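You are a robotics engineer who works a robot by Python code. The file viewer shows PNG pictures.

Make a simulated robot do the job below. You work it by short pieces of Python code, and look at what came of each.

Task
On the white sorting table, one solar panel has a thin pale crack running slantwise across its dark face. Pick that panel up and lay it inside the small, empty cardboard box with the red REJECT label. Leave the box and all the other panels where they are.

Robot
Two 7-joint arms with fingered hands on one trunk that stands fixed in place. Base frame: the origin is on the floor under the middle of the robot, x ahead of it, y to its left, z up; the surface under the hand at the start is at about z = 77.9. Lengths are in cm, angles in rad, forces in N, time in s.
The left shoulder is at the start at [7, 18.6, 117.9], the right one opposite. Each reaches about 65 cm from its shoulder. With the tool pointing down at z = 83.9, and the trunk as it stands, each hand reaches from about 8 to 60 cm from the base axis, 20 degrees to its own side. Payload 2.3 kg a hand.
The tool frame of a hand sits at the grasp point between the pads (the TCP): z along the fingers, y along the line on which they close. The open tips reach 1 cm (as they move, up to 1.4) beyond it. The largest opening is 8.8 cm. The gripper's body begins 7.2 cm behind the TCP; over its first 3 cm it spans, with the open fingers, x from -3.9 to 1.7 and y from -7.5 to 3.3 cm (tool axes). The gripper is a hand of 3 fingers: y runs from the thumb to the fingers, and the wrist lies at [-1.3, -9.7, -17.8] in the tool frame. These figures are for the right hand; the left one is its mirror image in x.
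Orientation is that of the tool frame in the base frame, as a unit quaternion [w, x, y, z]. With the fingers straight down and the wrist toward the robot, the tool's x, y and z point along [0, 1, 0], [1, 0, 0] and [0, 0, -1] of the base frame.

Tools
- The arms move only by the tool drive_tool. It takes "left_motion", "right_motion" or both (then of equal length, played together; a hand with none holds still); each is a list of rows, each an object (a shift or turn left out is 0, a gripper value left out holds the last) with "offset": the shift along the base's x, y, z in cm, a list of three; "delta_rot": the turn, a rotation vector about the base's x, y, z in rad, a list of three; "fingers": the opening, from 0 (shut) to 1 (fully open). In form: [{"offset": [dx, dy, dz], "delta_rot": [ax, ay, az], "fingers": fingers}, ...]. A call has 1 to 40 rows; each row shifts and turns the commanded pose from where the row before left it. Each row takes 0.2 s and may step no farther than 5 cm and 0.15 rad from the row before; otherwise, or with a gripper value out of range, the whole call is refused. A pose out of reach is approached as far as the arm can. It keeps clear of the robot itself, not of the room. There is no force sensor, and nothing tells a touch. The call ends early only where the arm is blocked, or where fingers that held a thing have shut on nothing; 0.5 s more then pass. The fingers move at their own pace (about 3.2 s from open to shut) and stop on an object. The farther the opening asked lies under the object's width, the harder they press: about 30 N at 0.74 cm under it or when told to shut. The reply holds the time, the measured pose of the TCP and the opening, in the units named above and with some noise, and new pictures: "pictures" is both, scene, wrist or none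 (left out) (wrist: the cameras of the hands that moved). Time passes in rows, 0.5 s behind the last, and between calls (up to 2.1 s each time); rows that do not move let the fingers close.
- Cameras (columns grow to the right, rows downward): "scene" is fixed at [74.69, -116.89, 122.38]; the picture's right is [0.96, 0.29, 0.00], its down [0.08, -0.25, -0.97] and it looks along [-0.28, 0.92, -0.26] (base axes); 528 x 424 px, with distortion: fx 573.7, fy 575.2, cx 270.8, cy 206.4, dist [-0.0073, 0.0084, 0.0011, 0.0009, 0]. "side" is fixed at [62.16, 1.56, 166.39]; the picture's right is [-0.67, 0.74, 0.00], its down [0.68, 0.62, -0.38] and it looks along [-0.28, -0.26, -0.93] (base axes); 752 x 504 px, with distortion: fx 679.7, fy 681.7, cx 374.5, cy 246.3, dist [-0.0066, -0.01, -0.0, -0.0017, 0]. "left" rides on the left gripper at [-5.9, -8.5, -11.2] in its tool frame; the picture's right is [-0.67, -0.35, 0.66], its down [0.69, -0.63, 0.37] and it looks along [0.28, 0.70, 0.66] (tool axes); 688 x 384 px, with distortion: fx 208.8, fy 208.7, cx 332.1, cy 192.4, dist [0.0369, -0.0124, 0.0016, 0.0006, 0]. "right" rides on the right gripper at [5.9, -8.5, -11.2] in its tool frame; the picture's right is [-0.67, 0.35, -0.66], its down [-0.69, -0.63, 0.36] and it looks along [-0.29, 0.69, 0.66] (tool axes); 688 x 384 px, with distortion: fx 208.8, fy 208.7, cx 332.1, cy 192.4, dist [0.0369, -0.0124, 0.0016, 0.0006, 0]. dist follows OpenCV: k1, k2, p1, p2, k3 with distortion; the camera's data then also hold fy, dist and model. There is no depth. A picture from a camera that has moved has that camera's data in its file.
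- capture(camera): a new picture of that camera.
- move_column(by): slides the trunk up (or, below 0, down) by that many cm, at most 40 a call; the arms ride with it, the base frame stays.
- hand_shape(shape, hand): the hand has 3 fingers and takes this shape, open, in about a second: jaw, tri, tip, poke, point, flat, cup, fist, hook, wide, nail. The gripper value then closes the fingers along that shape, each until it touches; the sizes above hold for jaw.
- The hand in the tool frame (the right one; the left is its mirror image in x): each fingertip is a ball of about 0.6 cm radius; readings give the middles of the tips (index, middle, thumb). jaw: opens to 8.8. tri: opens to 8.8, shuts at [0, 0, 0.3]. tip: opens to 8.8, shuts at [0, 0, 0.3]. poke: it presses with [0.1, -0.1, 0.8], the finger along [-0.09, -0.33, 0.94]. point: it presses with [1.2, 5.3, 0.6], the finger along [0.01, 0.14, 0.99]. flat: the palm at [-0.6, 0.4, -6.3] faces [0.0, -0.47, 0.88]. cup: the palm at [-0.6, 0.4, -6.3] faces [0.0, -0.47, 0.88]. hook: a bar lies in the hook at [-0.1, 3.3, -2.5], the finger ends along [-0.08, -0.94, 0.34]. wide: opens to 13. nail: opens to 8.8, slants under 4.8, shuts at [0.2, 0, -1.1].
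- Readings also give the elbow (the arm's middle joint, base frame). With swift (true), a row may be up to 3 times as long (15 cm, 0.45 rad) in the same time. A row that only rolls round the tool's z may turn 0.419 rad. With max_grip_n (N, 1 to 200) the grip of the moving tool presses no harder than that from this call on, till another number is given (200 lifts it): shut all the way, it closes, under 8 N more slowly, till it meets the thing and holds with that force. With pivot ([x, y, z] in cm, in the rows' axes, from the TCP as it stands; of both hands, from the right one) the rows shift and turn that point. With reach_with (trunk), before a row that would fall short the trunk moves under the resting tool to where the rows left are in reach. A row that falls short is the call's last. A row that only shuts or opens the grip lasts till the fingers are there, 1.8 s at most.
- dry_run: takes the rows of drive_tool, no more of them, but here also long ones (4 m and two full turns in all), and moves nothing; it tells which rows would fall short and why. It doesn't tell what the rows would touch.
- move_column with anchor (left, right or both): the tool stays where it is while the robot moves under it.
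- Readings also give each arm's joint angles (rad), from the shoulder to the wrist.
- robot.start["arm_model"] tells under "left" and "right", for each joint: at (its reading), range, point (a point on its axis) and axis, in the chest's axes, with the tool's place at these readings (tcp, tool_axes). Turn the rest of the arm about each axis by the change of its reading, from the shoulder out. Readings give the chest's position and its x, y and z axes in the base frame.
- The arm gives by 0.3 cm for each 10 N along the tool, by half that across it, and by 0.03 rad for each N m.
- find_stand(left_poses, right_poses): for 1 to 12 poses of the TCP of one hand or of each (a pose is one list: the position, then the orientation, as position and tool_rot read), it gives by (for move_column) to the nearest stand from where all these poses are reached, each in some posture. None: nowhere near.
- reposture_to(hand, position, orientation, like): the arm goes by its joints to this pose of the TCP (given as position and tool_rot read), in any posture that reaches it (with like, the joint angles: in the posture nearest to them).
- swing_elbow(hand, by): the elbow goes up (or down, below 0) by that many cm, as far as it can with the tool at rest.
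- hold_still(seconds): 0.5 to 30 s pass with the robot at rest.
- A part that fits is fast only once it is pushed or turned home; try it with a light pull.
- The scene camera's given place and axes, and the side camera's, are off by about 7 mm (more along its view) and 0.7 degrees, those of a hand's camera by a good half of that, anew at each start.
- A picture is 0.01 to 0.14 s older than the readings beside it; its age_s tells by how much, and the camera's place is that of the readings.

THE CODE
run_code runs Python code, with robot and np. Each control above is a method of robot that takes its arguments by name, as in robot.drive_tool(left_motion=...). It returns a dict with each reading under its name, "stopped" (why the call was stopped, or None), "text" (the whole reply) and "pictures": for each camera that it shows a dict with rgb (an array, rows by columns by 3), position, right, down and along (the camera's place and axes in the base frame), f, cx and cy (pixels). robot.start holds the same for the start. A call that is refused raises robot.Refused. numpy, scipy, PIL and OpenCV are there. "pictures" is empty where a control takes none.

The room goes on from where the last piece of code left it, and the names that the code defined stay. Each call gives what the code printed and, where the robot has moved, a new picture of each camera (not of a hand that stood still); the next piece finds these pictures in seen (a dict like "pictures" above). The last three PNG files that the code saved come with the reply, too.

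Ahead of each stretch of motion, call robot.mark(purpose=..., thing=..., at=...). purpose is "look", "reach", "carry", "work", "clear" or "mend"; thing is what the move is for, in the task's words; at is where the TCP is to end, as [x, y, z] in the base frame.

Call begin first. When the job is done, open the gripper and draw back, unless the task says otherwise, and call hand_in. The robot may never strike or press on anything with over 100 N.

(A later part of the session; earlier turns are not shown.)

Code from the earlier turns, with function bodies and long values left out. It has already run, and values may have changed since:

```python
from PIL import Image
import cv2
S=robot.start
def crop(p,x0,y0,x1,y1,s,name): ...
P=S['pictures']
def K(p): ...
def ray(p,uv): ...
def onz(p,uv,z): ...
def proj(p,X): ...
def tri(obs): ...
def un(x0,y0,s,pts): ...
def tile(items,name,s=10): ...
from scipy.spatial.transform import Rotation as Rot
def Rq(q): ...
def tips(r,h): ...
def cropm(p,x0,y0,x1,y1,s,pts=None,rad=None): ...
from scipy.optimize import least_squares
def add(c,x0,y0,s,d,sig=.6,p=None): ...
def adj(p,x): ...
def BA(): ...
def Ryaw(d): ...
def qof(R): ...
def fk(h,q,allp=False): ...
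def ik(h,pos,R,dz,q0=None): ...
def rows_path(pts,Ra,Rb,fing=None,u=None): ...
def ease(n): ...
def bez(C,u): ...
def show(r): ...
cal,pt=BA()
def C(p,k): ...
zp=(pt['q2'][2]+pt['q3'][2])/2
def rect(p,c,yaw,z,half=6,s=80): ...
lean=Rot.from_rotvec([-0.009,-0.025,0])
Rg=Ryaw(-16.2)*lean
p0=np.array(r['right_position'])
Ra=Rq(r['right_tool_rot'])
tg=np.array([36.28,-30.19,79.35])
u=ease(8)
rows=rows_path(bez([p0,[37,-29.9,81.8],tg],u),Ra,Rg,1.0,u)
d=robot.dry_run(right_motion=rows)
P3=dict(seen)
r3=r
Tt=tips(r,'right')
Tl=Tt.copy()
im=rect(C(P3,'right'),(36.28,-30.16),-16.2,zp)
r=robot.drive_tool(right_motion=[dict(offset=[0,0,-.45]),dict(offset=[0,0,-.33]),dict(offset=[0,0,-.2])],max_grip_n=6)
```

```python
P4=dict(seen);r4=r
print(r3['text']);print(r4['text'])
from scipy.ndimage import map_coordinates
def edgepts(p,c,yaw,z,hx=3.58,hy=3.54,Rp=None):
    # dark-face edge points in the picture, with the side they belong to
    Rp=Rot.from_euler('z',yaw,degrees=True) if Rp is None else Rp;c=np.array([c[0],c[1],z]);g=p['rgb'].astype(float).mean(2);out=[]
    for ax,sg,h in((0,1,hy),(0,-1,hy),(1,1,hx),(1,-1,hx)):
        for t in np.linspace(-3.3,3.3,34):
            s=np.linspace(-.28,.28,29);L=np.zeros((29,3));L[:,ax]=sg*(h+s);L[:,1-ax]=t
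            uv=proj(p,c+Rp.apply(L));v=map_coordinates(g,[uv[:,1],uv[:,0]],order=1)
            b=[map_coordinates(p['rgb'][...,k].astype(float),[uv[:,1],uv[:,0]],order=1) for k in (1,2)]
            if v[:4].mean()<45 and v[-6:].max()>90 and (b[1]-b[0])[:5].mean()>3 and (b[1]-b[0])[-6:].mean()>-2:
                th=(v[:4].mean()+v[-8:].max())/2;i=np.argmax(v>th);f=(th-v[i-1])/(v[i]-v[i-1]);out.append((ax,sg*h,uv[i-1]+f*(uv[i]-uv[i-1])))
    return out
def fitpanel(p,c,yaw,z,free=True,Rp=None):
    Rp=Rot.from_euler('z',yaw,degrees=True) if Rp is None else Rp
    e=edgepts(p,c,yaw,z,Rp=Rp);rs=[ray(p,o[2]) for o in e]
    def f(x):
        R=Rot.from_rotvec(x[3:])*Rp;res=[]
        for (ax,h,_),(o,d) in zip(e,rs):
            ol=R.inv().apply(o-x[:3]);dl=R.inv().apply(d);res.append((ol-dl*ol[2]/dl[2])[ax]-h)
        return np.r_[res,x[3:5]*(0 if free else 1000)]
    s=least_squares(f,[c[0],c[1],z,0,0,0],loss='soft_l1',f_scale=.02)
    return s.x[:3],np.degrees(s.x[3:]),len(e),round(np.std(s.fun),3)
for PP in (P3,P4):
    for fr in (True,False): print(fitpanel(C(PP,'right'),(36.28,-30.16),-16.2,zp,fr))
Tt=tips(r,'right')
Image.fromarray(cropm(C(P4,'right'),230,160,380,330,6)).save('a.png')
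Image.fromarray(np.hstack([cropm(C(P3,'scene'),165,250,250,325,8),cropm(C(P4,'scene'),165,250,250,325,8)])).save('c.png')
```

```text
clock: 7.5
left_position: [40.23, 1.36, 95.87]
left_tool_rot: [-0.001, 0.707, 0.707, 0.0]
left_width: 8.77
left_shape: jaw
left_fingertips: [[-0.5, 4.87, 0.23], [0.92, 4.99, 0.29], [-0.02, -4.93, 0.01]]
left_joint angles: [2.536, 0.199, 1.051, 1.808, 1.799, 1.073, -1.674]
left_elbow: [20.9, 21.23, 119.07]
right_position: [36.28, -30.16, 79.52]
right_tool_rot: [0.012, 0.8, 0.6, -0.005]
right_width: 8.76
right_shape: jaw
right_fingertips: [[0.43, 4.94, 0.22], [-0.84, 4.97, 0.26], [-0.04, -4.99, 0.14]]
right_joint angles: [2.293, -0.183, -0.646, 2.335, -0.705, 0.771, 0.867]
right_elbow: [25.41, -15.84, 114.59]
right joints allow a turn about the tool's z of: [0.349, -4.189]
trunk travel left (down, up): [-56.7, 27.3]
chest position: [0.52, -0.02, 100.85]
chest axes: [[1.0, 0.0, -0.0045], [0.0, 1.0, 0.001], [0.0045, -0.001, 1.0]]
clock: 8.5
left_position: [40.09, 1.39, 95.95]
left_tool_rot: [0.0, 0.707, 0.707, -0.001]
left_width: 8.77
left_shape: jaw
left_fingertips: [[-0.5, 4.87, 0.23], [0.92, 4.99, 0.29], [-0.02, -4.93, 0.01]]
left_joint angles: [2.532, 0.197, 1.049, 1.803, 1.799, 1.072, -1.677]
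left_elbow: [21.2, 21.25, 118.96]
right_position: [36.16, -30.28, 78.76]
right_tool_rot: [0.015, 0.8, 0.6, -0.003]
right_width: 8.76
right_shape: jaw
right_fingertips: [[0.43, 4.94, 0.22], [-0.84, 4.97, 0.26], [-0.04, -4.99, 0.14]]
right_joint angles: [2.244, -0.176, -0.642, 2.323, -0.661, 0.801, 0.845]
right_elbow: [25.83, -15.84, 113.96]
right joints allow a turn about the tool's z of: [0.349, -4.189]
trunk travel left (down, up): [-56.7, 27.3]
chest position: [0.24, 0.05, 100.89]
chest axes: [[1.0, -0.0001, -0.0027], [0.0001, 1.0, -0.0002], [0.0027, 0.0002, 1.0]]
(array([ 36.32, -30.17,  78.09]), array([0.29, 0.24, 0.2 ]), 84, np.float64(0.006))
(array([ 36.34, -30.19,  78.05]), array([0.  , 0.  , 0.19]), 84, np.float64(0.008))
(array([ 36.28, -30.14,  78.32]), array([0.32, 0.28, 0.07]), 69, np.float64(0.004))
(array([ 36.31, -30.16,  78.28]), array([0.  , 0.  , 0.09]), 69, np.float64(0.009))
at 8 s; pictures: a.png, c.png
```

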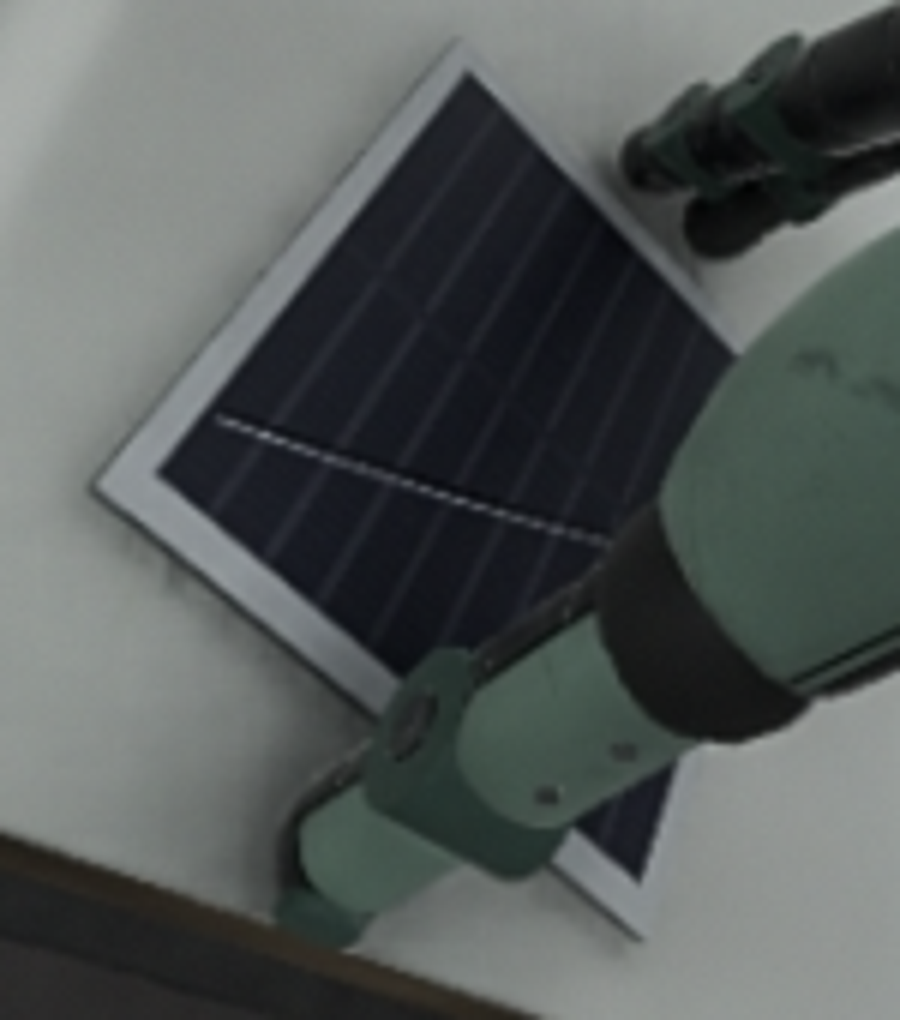

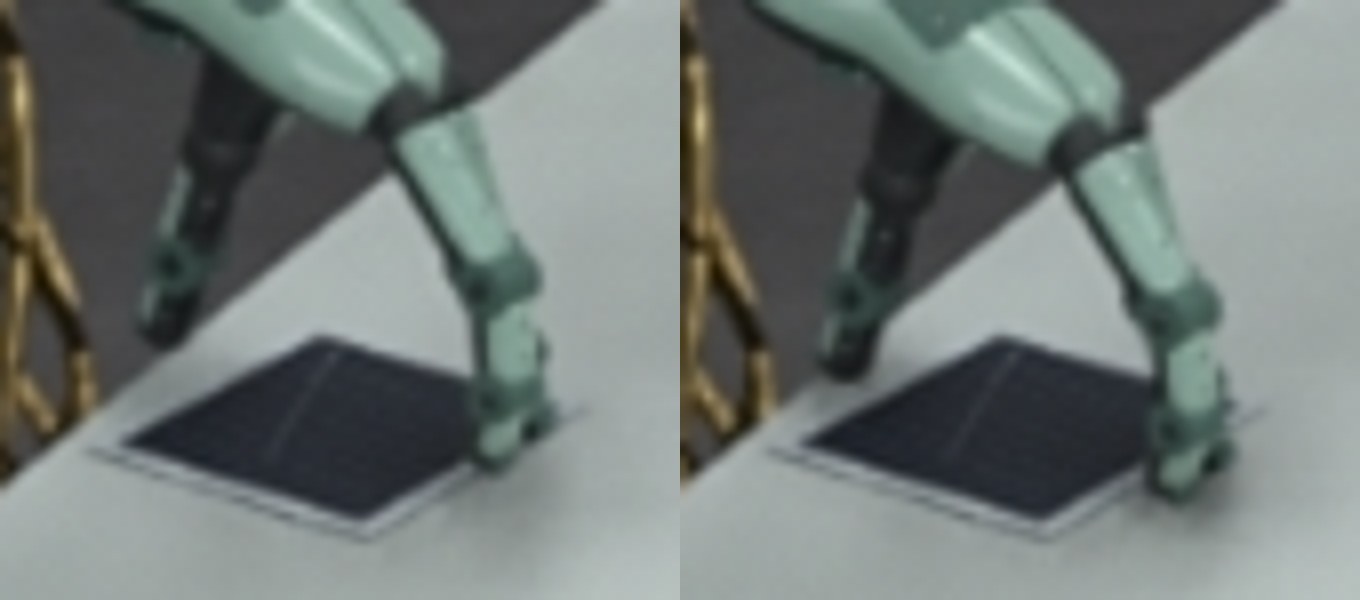

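```python
def rel(r,p=None):
    p=adj(r['pictures']['right'] if p is None else p,cal['right'])
    o=fitpanel(p,(36.3,-30.16),-16.2,78.2,True)
    Rt=Rq(r['right_tool_rot']);print('panel',o,'in tool',Rt.inv().apply(o[0]-r['right_position']))
rel(r3,P3['right']);rel(r4,P4['right'])
r=robot.drive_tool(right_motion=[dict(offset=[0.05,0.03,-.2])],pictures='both');show(r);rel(r)
print((Rq(r['right_tool_rot'])*Rg.inv()).as_rotvec()*1000)
Image.fromarray(cropm(r['pictures']['right'],230,160,380,330,6)).save('a.png')
```

```text
panel (array([ 36.33, -30.18,  78.08]), array([0.34, 0.11, 0.24]), 83, np.float64(0.006)) in tool [0.03 0.03 1.44]
panel (array([ 36.28, -30.14,  78.33]), array([0.29, 0.16, 0.11]), 78, np.float64(0.006)) in tool [0.18 0.07 0.43]
None 9.1 [36.36, -30.16, 78.61] [0.017, 0.8, 0.599, -0.003] w 8.75 [[0.43, 4.94, 0.22], [-0.97, 5.03, 0.28], [-0.01, -5.14, 0.07]] [2.243, -0.178, -0.637, 2.314, -0.656, 0.794, 0.85] [0.17, 0.1, 100.86]
 tips [[41.22, -31.14, 78.5], [40.92, -32.51, 78.47], [31.43, -28.73, 78.42]]
panel (array([ 36.27, -30.26,  78.18]), array([0.06, 0.23, 0.04]), 80, np.float64(0.006)) in tool [-0.11 -0.07  0.43]
[ -4.29 -13.99  -2.47]
at 9 s; pictures: scene, side, a.png
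```

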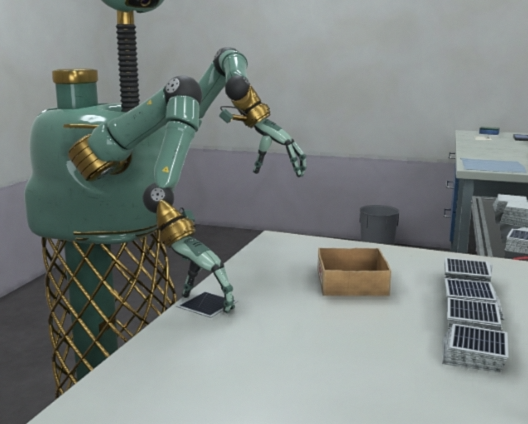

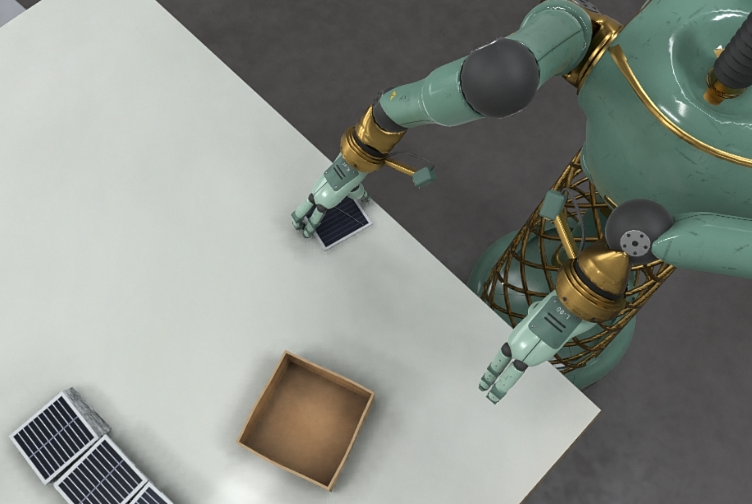

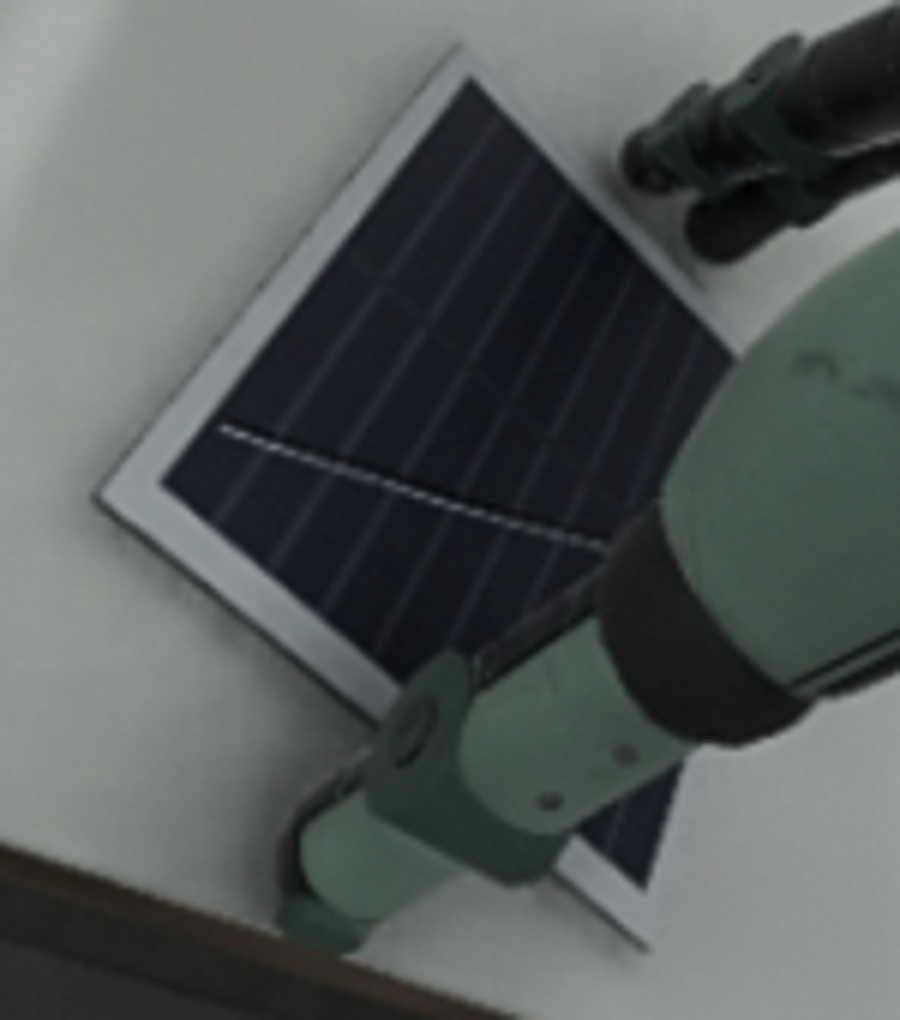

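```python
r5=r
r=robot.drive_tool(right_motion=[dict(fingers=0.0)],max_grip_n=7,pictures='both');show(r);rel(r)
print((Rq(r['right_tool_rot'])*Rg.inv()).as_rotvec()*1000)
Image.fromarray(cropm(r['pictures']['right'],230,160,380,330,6)).save('a.png')
Image.fromarray(np.hstack([cropm(r['pictures']['scene'],165,250,250,325,8),cropm(r['pictures']['side'],285,180,380,255,8)])).save('c.png')
```

```text
None 11.2 [36.38, -29.97, 78.81] [0.015, 0.799, 0.601, -0.004] w 7.73 [[0.57, 4.35, 0.34], [-0.85, 4.38, 0.29], [-0.17, -4.52, 0.22]] [2.25, -0.175, -0.639, 2.311, -0.672, 0.785, 0.855] [0.29, 0.06, 100.79]
 tips [[40.72, -30.64, 78.54], [40.36, -32.01, 78.62], [31.99, -28.89, 78.51]]
panel (array([ 36.16, -30.07,  78.09]), array([0.35, 0.91, 0.93]), 56, np.float64(0.002)) in tool [-0.14 -0.2   0.72]
[-2.28 -9.92  1.88]
Traceback (most recent call last):
  File "code17", line 6, in <module>
    Image.fromarray(np.hstack([cropm(r['pictures']['scene'],165,250,250,325,8),cropm(r['pictures']['side'],285,180,380,255,8)])).save('c.png')
                                                                                     ~~~~~~~~~~~~~^^^^^^^^
KeyError: 'side'
at 11 s; pictures: scene, right, side, a.png
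```

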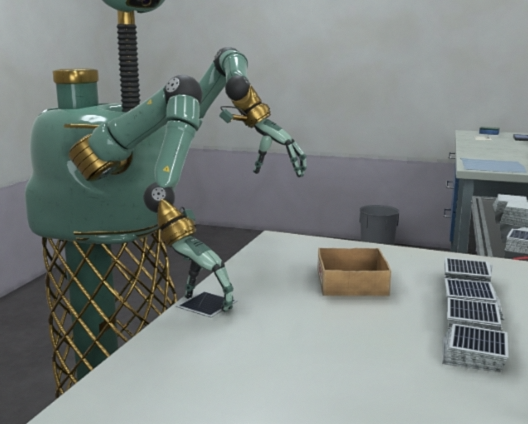

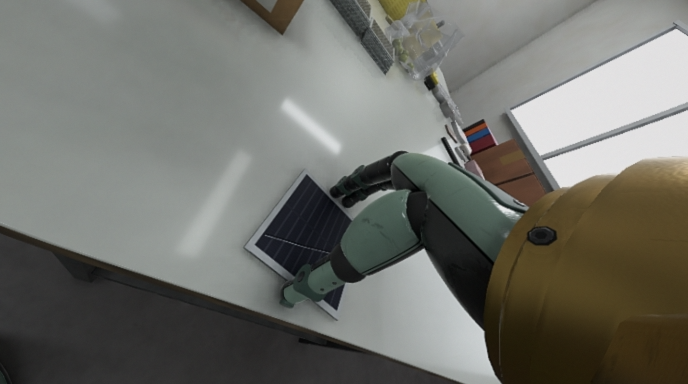

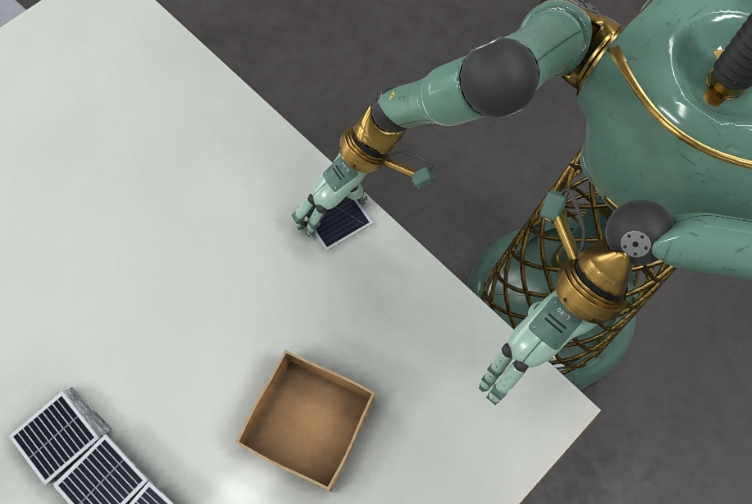

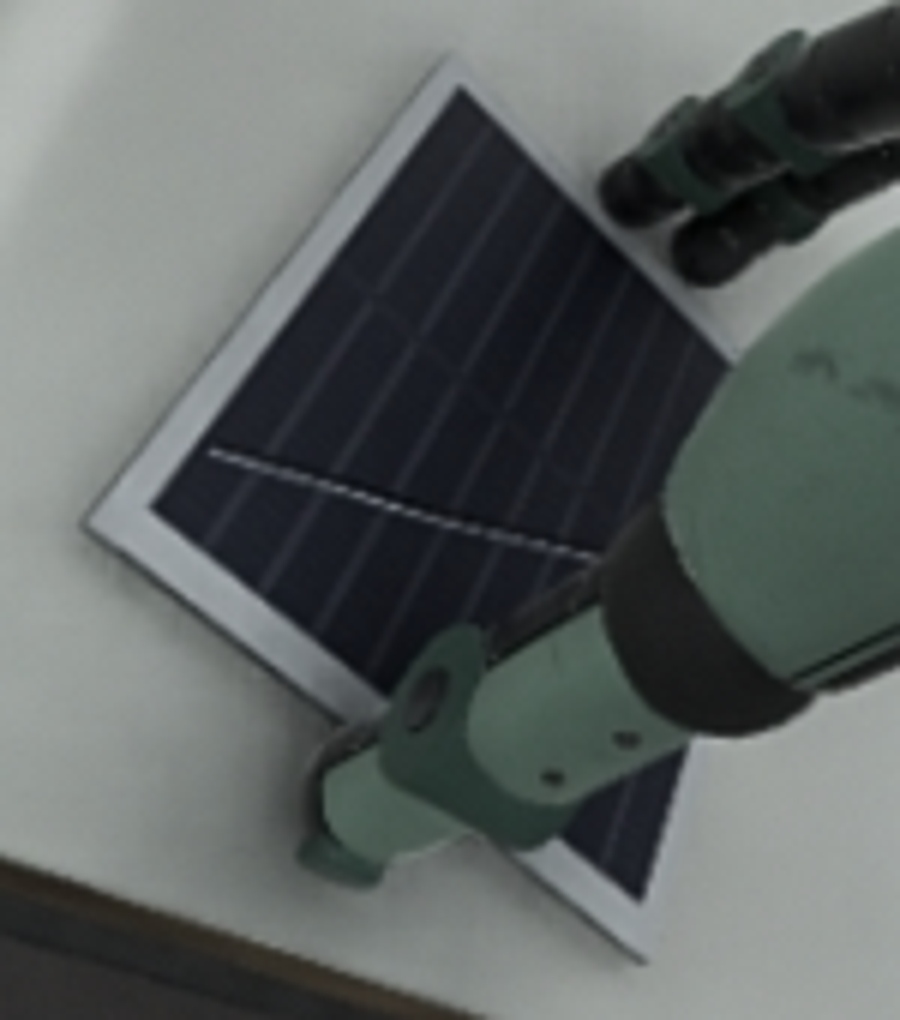

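```python
r6=r;P6=dict(seen)
def rel2(r,p=None,guess=(-.1,-.15,.65)):
    p=adj(r['pictures']['right'] if p is None else p,cal['right'])
    Rt=Rq(r['right_tool_rot']);c=r['right_position']+Rt.apply(guess);Rp=Rt*Rq(r6['right_tool_rot']).inv()*Rot.from_euler('z',-15.5,degrees=True)
    o=fitpanel(p,c,0,c[2],True,Rp);Rp=Rot.from_rotvec(np.radians(o[1]))*Rp
    print('panel',o,'in tool',Rt.inv().apply(o[0]-r['right_position']),'euler',Rp.as_euler('xyz',degrees=True));return o[0],Rp
rel2(r6,P6['right'])
robot.mark(purpose='carry',thing='cracked solar panel',at=[59.3,-12.5,79.0])
r=robot.drive_tool(right_motion=[dict(offset=[0,0,.4]),dict(offset=[0,0,.7]),dict(offset=[0.1,0,.7])],pictures='both');show(r)
Image.fromarray(cropm(r['pictures']['right'],230,160,380,330,6)).save('a.png')
Image.fromarray(cropm(r['pictures']['scene'],165,240,250,325,10)).save('c.png')
rel2(r)
```

```text
panel (array([ 36.17, -30.06,  78.12]), array([0.22, 0.24, 0.38]), 73, np.float64(0.004)) in tool [-0.13 -0.19  0.69] euler [  0.15   0.29 -15.12]
stopped in row 3 (right hand): the held thing left the tool; the commanded pose is now the measured one 12.4 [36.53, -30.24, 80.0] [0.01, 0.8, 0.6, -0.007] w 6.26 [[0.42, 3.72, 0.34], [-0.9, 3.42, 0.31], [0.0, -3.76, 0.3]] [2.33, -0.173, -0.642, 2.325, -0.745, 0.733, 0.885] [0.48, 0.02, 100.88]
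 tips [[40.22, -30.89, 79.68], [39.56, -32.07, 79.74], [32.92, -29.19, 79.67]]
panel (array([ 36.67, -29.73,  79.91]), array([ 25.22,  39.94, -15.3 ]), 29, np.float64(0.0)) in tool [ 0.54 -0.01  0.08] euler [  9.21  47.07 -27.86]
at 13 s; pictures: scene, right, side, a.png, c.png
```

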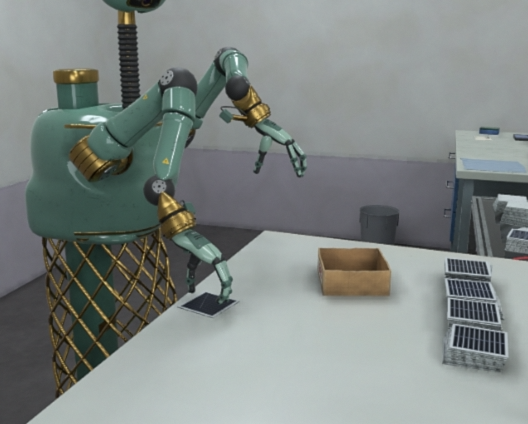

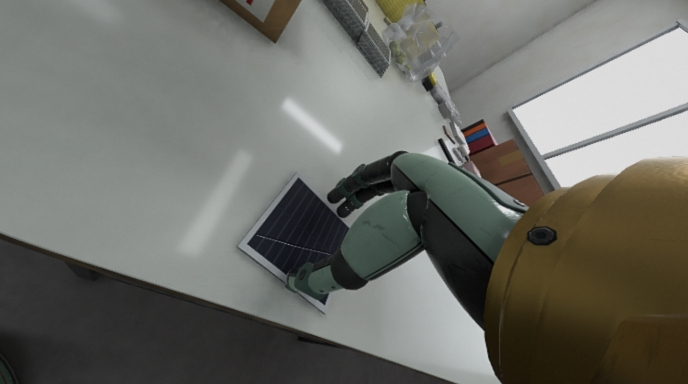

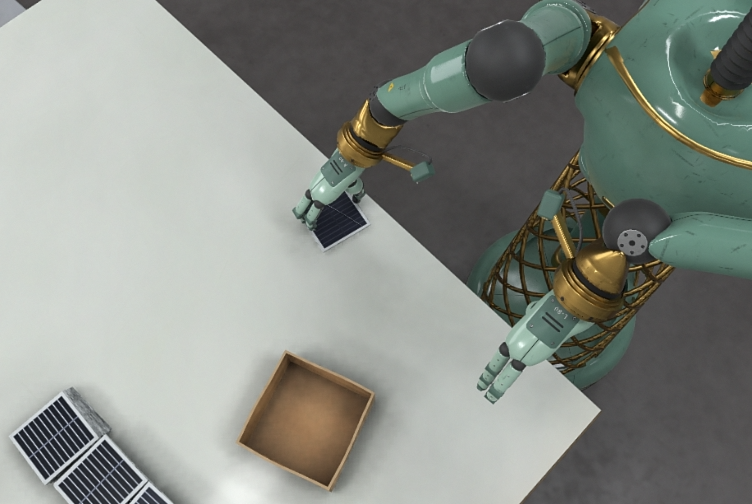

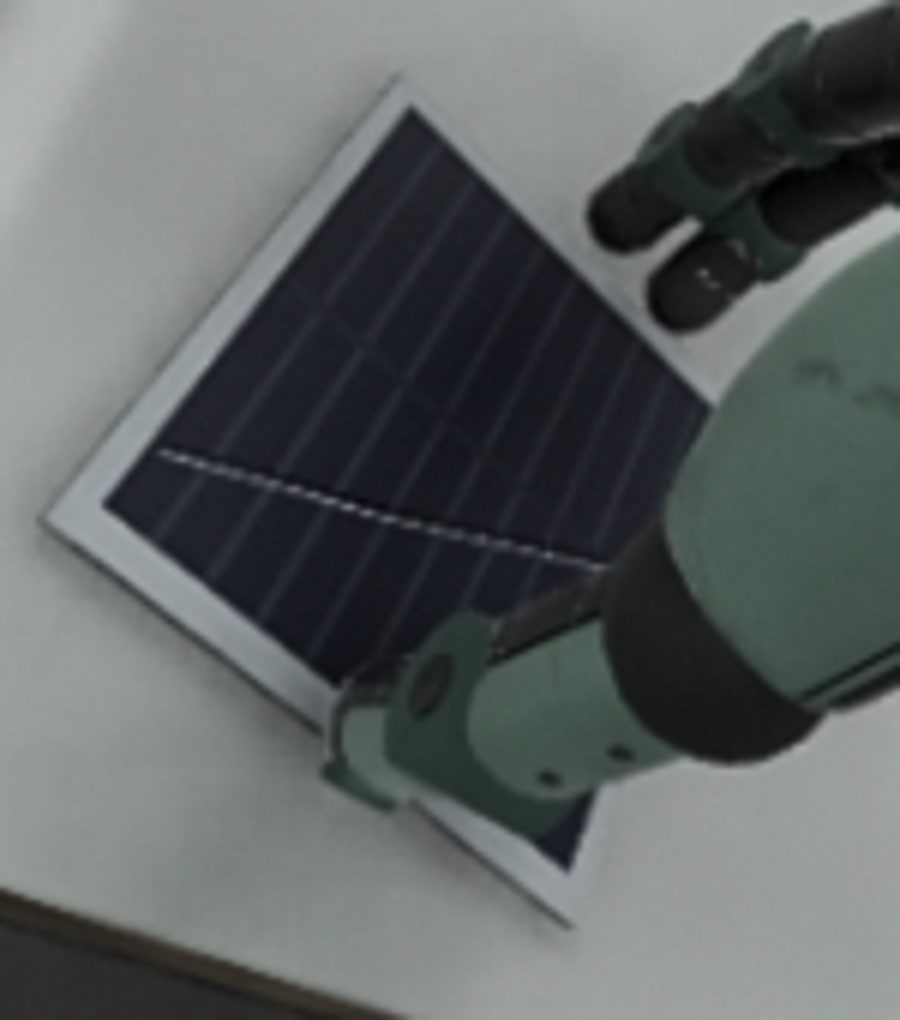

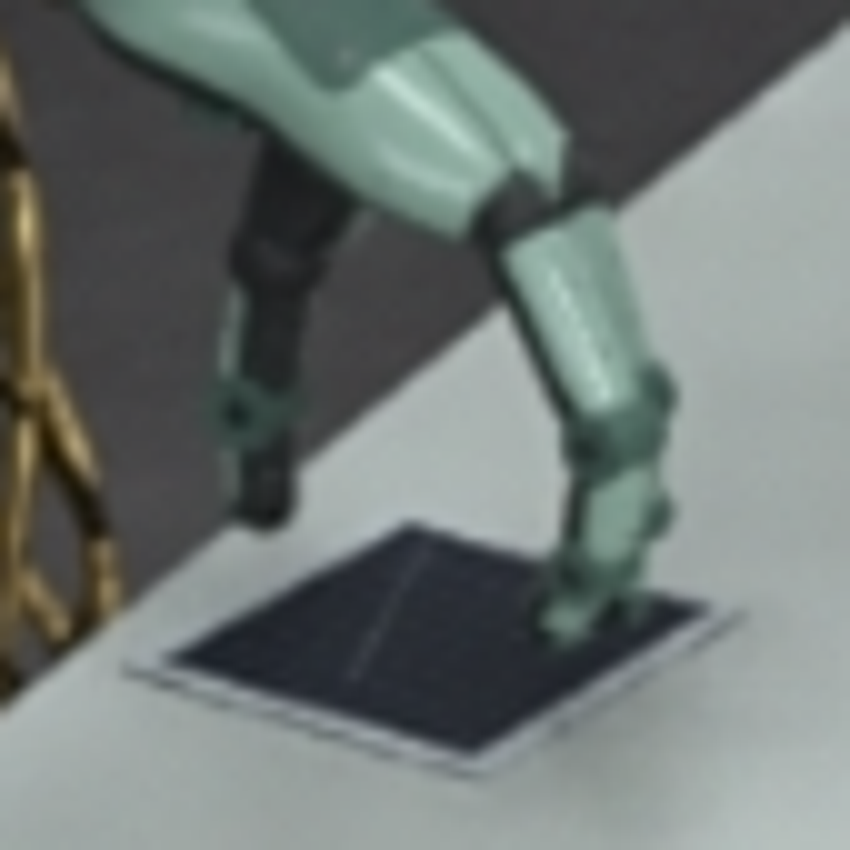

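```python
r7=r;P7=dict(seen)
o=fitpanel(C(P7,'right'),(36.45,-30.2),-15.5,78.1,False);print(o)
o=fitpanel(C(P7,'right'),o[0],-15.5+o[1][2],o[0][2],False);print(o)
print(fitpanel(C(P7,'side'),(36.45,-30.2),-15.5,78.13,False))
im=rect(C(P7,'right'),o[0],-15.5,o[0][2],half=7.5,s=60);cv2.rectangle(im,(210,210),(690,690),(255,0,0),1);Image.fromarray(im).save('a.png')
im=rect(C(P7,'side'),o[0],-15.5,78.13,half=7.5,s=60);cv2.rectangle(im,(210,210),(690,690),(255,0,0),1);Image.fromarray(im).save('b.png')
def tedge(p,z=77.89,ys=np.arange(-38,-19,2.)):
    g=p['rgb'].astype(float).mean(2);out=[]
    for y in ys:
        xs=32.27+.055*y+np.linspace(-.7,.7,57);uv=proj(p,np.c_[xs,np.full(57,y),np.full(57,z)]);v=map_coordinates(g,[uv[:,1],uv[:,0]],order=1)
        th=(v[:10].mean()+v[-10:].mean())/2;out.append((float(y),round(float(xs[np.argmax(v>th)]-32.27-.055*y),2)))
    return out
print(tedge(C(P7,'right')));print(tedge(C(P3,'right')));print(tedge(C(P,'right')))
p0=np.array(r['right_position'])
print(robot.dry_run(right_motion=[dict(offset=[0,0,0],delta_rot=[0,0,np.pi/2]),dict(offset=[0,0,-1.3]),dict(offset=[-4.7,0,0],delta_rot=[0,0,.21]),dict(offset=[-2.6,0,-.6]),dict(offset=[2,0,4]),dict(offset=[27.6,20,4],delta_rot=[0,0,-np.radians(85)]),dict(offset=[0,0,-7])])['text'])
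```

```text
(array([ 36.54, -30.35,  78.13]), array([0.  , 0.  , 0.32]), 82, np.float64(0.006))
(array([ 36.53, -30.35,  78.15]), array([0.  , 0.  , 0.02]), 79, np.float64(0.006))
(array([ 58.1 ,  -0.92, 166.98]), array([0.  , 0.  , 0.46]), 46, np.float64(0.0))
[(-38.0, -0.1), (-36.0, -0.1), (-34.0, -0.1), (-32.0, -0.13), (-30.0, -0.1), (-28.0, -0.1), (-26.0, -0.1), (-24.0, -0.07), (-22.0, -0.08), (-20.0, -0.08)]
[(-38.0, 0.0), (-36.0, -0.0), (-34.0, -0.0), (-32.0, -0.0), (-30.0, -0.02), (-28.0, 0.0), (-26.0, 0.0), (-24.0, -0.0), (-22.0, 0.02), (-20.0, -0.0)]
[(-38.0, -0.12), (-36.0, -0.13), (-34.0, -0.1), (-32.0, -0.1), (-30.0, -0.1), (-28.0, -0.1), (-26.0, -0.07), (-24.0, -0.07), (-22.0, -0.05), (-20.0, -0.08)]
every row is in reach
right fingertips at the last pose, as now bent (base frame): [[59.4, -9.7, 78.8], [59.1, -11.1, 78.8], [57.5, -10.2, 78.8]]
at 14 s; pictures: scene, right, side, a.png, b.png
```

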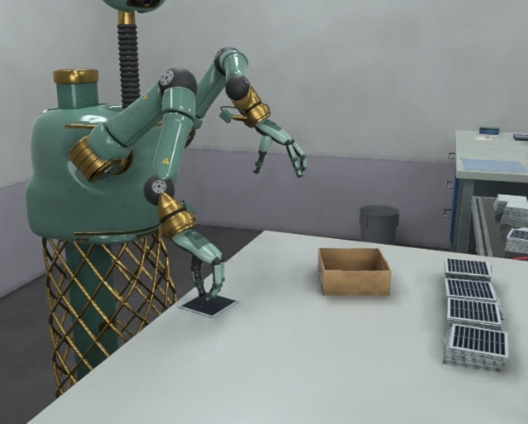

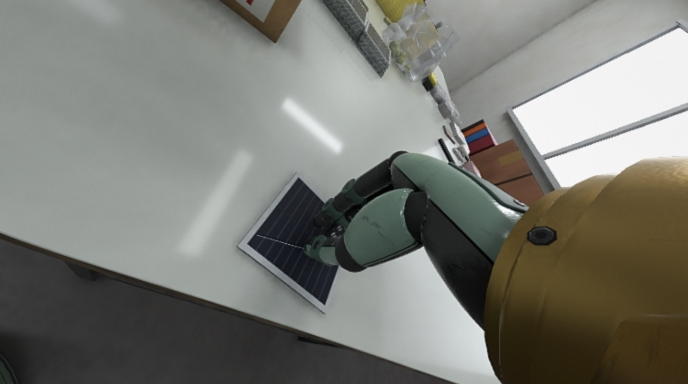

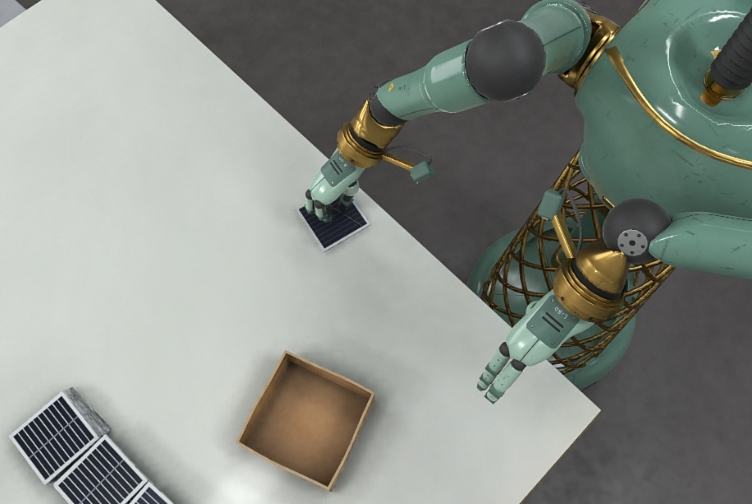

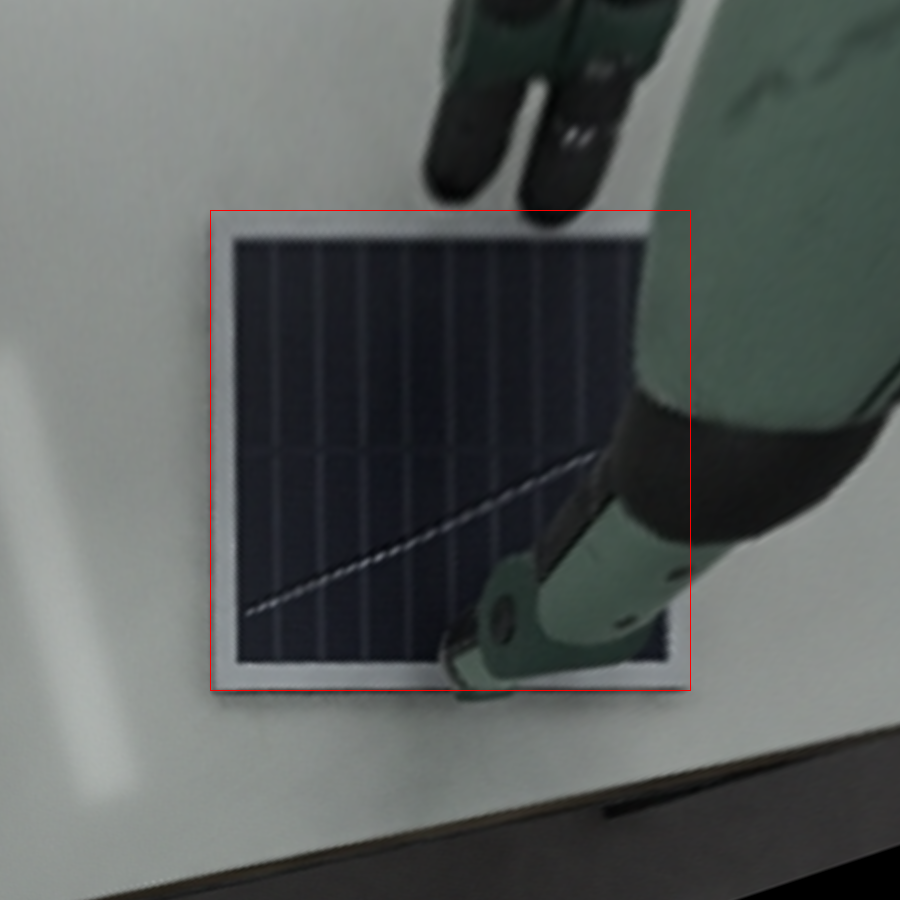

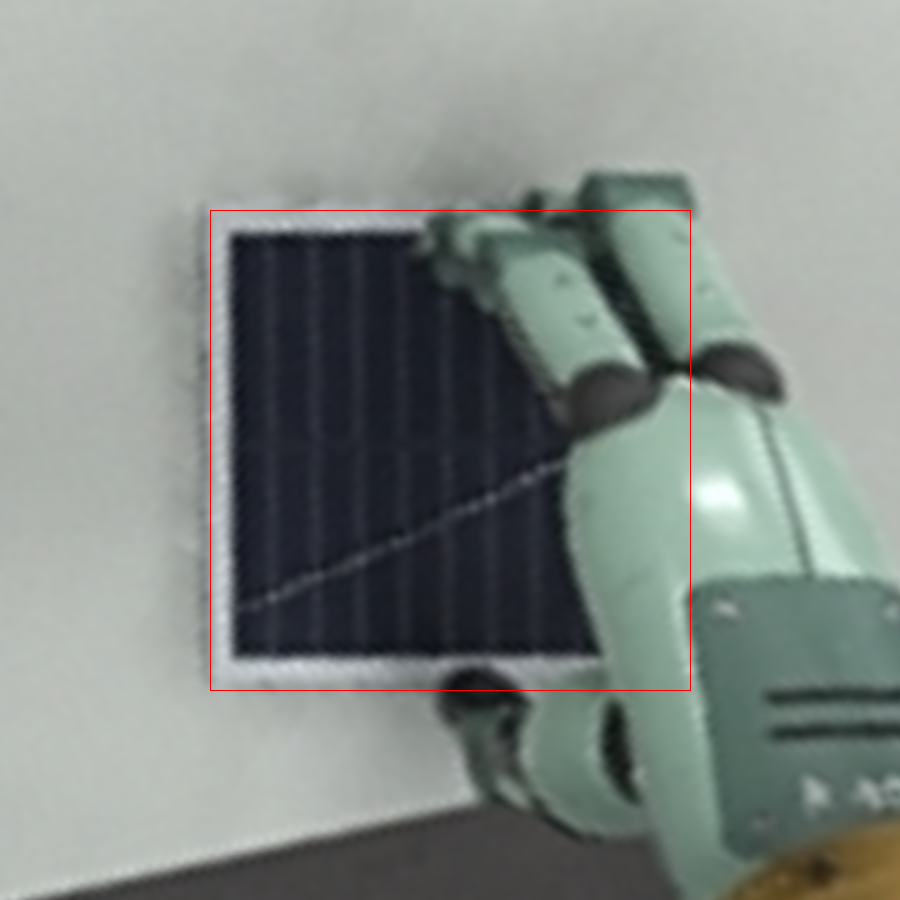

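```python
robot.mark(purpose='mend',thing='cracked solar panel',at=[36.85,-30.37,78.7])
lean=Rot.from_rotvec([-0.008,-0.01,0])
Rg=Ryaw(74.6)*lean
p0=np.array(r['right_position']);Ra=Rq(r['right_tool_rot'])
tg=np.array([36.85,-30.37,79.4]);t=np.linspace(0,1,17);u=.4*t+.6*ease(16)
rows=rows_path(bez([p0,p0+[.1,0,.8],tg+[0,0,1.4],tg],t),Ra,Rg,1.0,u)
d=robot.dry_run(right_motion=rows);print(d['text'])
if 'every row' in d['text']:
    r=robot.drive_tool(right_motion=rows,pictures='both');show(r)
    print((Rq(r['right_tool_rot'])*Rg.inv()).as_rotvec()*1000)
```

```text
every row is in reach
right fingertips at the last pose, as now bent (base frame): [[36.5, -29.5, 79.1], [37.7, -30.2, 79.1], [36.4, -31.5, 79.1]]
None 18.2 [36.66, -30.43, 79.45] [0.003, 0.132, 0.991, 0.004] w 8.57 [[0.44, 5.01, 0.25], [-0.94, 4.93, 0.32], [-0.02, -5.04, 0.08]] [2.107, 0.239, -0.737, 1.504, -2.0, 1.367, 0.48] [0.4, -0.18, 100.86]
 tips [[37.55, -25.48, 79.24], [38.86, -25.92, 79.18], [35.36, -35.3, 79.33]]
[2.05 4.74 3.97]
at 18 s; pictures: scene, right, side
```

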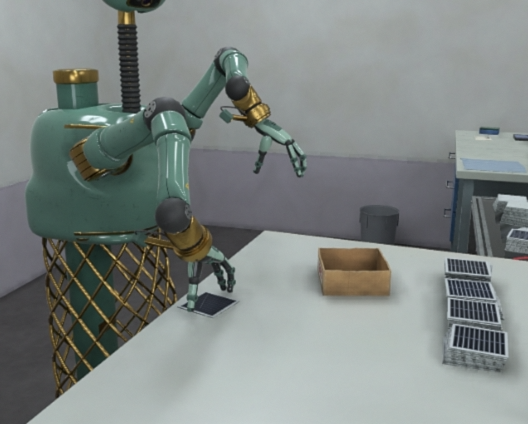

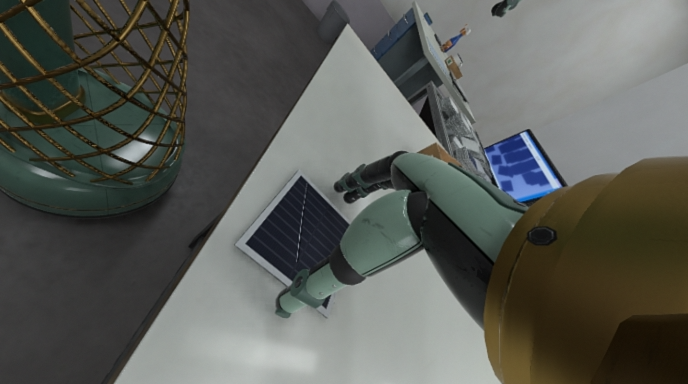

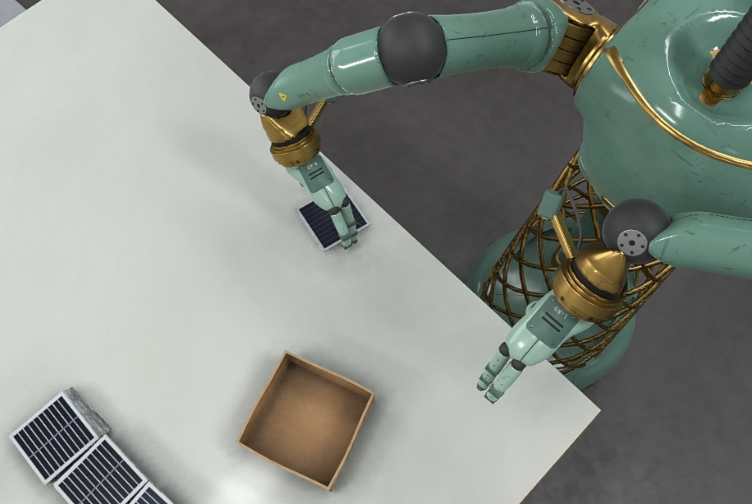

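```python
r8=r;P8=dict(seen)
def camT(r):
    p=r['pictures']['right'];Rt=Rq(r['right_tool_rot'])
    return Rt.inv().apply(p['position']-np.array(r['right_position'])),Rt.inv()*Rot.from_matrix(np.array([p['right'],p['down'],p['along']]).T)
L=[camT(x) for x in (S,r5,r6,r7,r8)]
for a,b in L: print(a,b.as_rotvec()*100)
ct=np.mean([a for a,b in L],0);cR=Rot.concatenate([b for a,b in L]).mean()
def toolof(p):
    Rt=Rot.from_matrix(np.array([p['right'],p['down'],p['along']]).T)*cR.inv();return p['position']-Rt.apply(ct),Rt
def rel3(p,c,yaw,z=78.14,free=True):
    q=adj(p,cal['right']);Rp=Rot.from_euler('z',yaw,degrees=True)
    o=fitpanel(q,c,0,z,False,Rp);Rp=Rot.from_rotvec(np.radians(o[1]))*Rp
    o=fitpanel(q,o[0],0,o[0][2],free,Rp);Rp=Rot.from_rotvec(np.radians(o[1]))*Rp
    t,Rt=toolof(p);print('panel',o[0],Rp.as_euler('xyz',degrees=True),o[2:],'tool',t,'in tool',Rt.inv().apply(o[0]-t));return o[0],Rp
for p in (P3['right'],P4['right'],r5['pictures']['right'],r6['pictures']['right'],P6['right']): rel3(p,(36.25,-30.15),-16)
for p in (P7['right'],r8['pictures']['right'],P8['right']): rel3(p,(36.55,-30.3),-15.4)
print(tedge(C(P8,'right')))
```

```text
[  5.81  -8.67 -11.3 ] [-72.55  82.03 228.04]
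[  5.86  -8.63 -11.33] [-72.64  81.55 228.25]
[  5.89  -8.55 -11.15] [-72.63  81.21 228.46]
[  5.79  -8.72 -11.31] [-72.37  81.89 228.3 ]
[  5.9   -8.36 -11.28] [-72.58  81.82 228.14]
panel [ 36.33 -30.18  78.08] [  0.24   0.23 -15.97] (84, np.float64(0.005)) tool [ 36.3  -30.1   79.35] in tool [-0.04  0.03  1.27]
panel [ 36.29 -30.14  78.32] [  0.24   0.17 -16.09] (79, np.float64(0.005)) tool [ 36.26 -30.08  78.82] in tool [-0.04  0.03  0.5 ]
panel [ 36.27 -30.26  78.18] [  0.02   0.26 -16.16] (80, np.float64(0.006)) tool [ 36.31 -30.14  78.66] in tool [-0.11 -0.02  0.48]
panel [ 36.17 -30.07  78.1 ] [  0.05   0.27 -15.14] (79, np.float64(0.005)) tool [ 36.37 -29.96  78.66] in tool [-0.15 -0.17  0.56]
panel [ 36.17 -30.07  78.11] [  0.08   0.29 -15.14] (74, np.float64(0.005)) tool [ 36.37 -29.96  78.66] in tool [-0.14 -0.17  0.56]
panel [ 36.51 -30.33  78.19] [  0.22   0.3  -15.1 ] (79, np.float64(0.004)) tool [ 36.39 -30.24  80.04] in tool [-0.01  0.13  1.85]
panel [ 36.52 -30.27  78.2 ] [  0.11  -0.1  -15.14] (82, np.float64(0.004)) tool [ 36.67 -30.18  79.47] in tool [ 0.13 -0.14  1.27]
panel [ 36.52 -30.27  78.2 ] [  0.11  -0.08 -15.14] (84, np.float64(0.004)) tool [ 36.67 -30.18  79.47] in tool [ 0.13 -0.14  1.27]
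[(-38.0, -0.1), (-36.0, -0.1), (-34.0, -0.1), (-32.0, -0.1), (-30.0, -0.07), (-28.0, -0.1), (-26.0, -0.07), (-24.0, -0.07), (-22.0, -0.08), (-20.0, -0.08)]
at 18 s; pictures: none, as the robot has not moved
```

```python
r=robot.drive_tool(right_motion=[dict(offset=[.22,-.06,-.45]),dict(offset=[.1,-.03,-.33]),dict(fingers=0.8)],max_grip_n=4,pictures='both');show(r)
pc,pR=rel3(r['pictures']['right'],(36.55,-30.3),-15.2)
Image.fromarray(cropm(r['pictures']['right'],220,160,380,330,6)).save('a.png')
```

```text
None 20.0 [37.16, -30.54, 78.87] [0.005, 0.132, 0.991, 0.005] w 7.61 [[0.57, 4.17, 0.32], [-0.91, 4.46, 0.21], [0.06, -4.33, 0.34]] [2.073, 0.253, -0.721, 1.466, -1.99, 1.365, 0.489] [0.3, -0.15, 100.85]
 tips [[37.7, -26.36, 78.59], [39.21, -26.47, 78.72], [35.97, -34.7, 78.48]]
panel [ 36.58 -30.24  78.13] [ -0.06   0.01 -14.6 ] (82, np.float64(0.005)) tool [ 37.07 -30.32  78.79] in tool [ 0.49 -0.06  0.66]
at 20 s; pictures: scene, right, side, a.png
```

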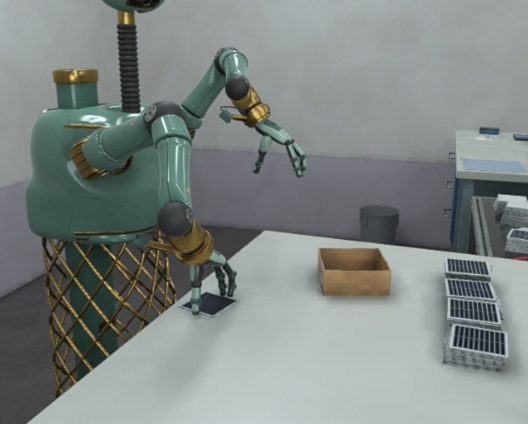

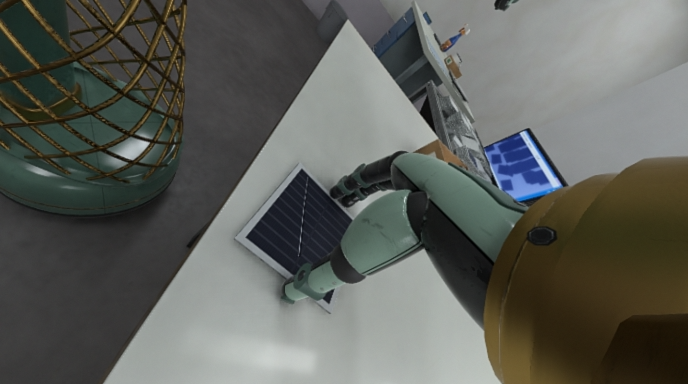

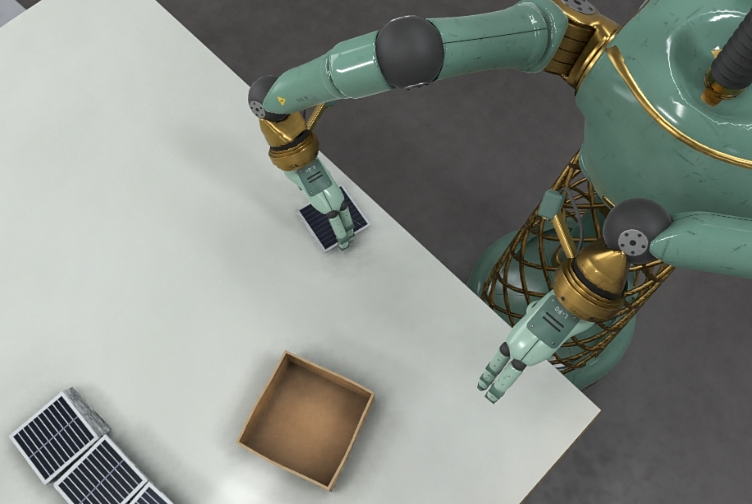

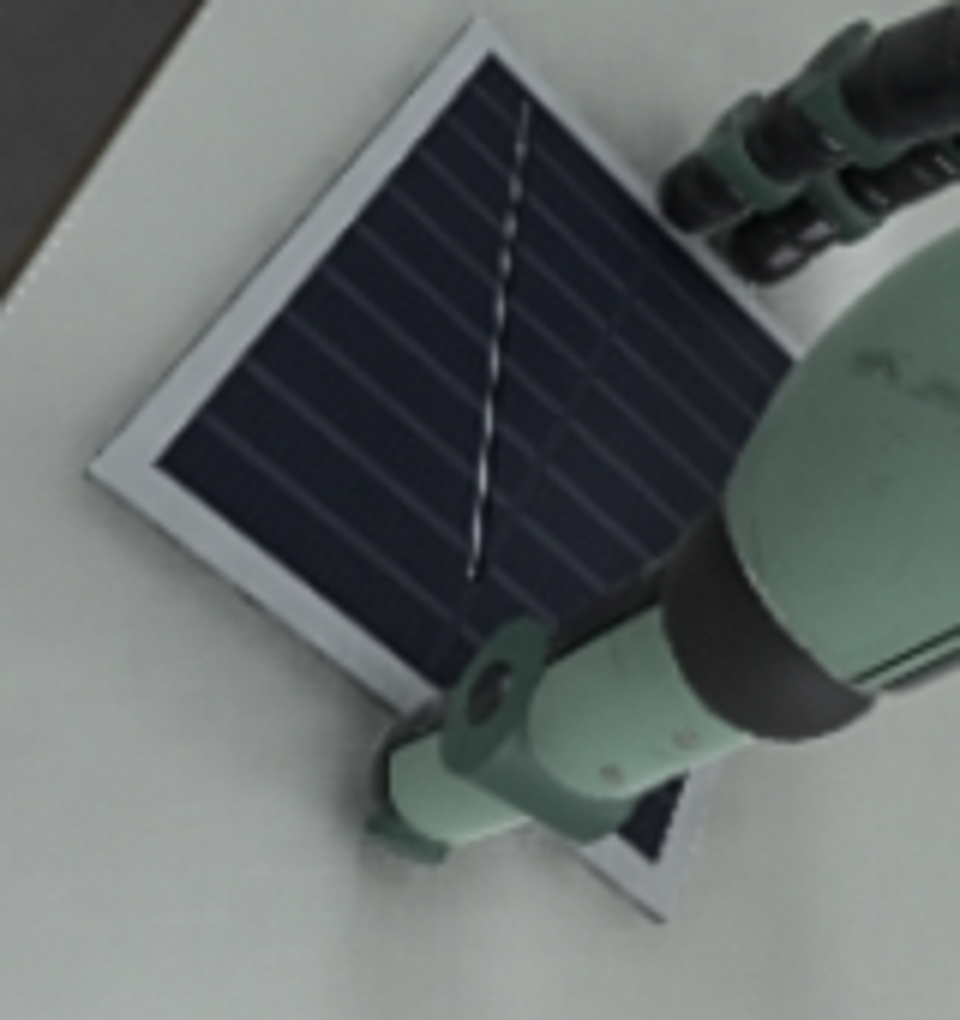

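```python
r9=r
u=ease(9)
rows=rows_path(bez([[0,0,0],[-4.9,0,0]],u),Ryaw(0),Ryaw(16),None,u)
d=robot.dry_run(right_motion=rows);print(d['text'])
if 'every row' in d['text']:
    r=robot.drive_tool(right_motion=rows,pictures='both');show(r)
    Image.fromarray(cropm(r['pictures']['right'],220,140,400,330,5)).save('a.png')
    pc,pR=rel3(r['pictures']['right'],(31.7,-30.35),1.2)
    print(tedge(adj(r['pictures']['right'],cal['right'])))
```

```text
every row is in reach
right fingertips at the last pose, as now bent (base frame): [[31.6, -26.2, 78.4], [33.0, -25.9, 78.4], [32.2, -34.7, 78.3]]
None 22.1 [32.24, -30.4, 78.93] [0.005, -0.007, 1.0, 0.008] w 7.52 [[0.48, 4.16, 0.39], [-0.87, 4.4, 0.23], [-0.05, -4.15, 0.29]] [2.11, 0.248, -0.756, 1.585, -2.149, 1.41, 0.202] [0.35, -0.14, 100.85]
 tips [[31.71, -26.24, 78.6], [33.05, -25.99, 78.78], [32.35, -34.54, 78.57]]
panel [ 31.99 -30.13  78.22] [ 0.05  0.07 -0.16] (75, np.float64(0.005)) tool [ 32.28 -30.31  78.92] in tool [0.3  0.17 0.7 ]
[(-38.0, -0.02), (-36.0, -0.02), (-34.0, -0.7), (-32.0, -0.65), (-30.0, -0.7), (-28.0, -0.7), (-26.0, -0.7), (-24.0, -0.05), (-22.0, -0.02), (-20.0, -0.02)]
at 22 s; pictures: scene, right, side, a.png
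```

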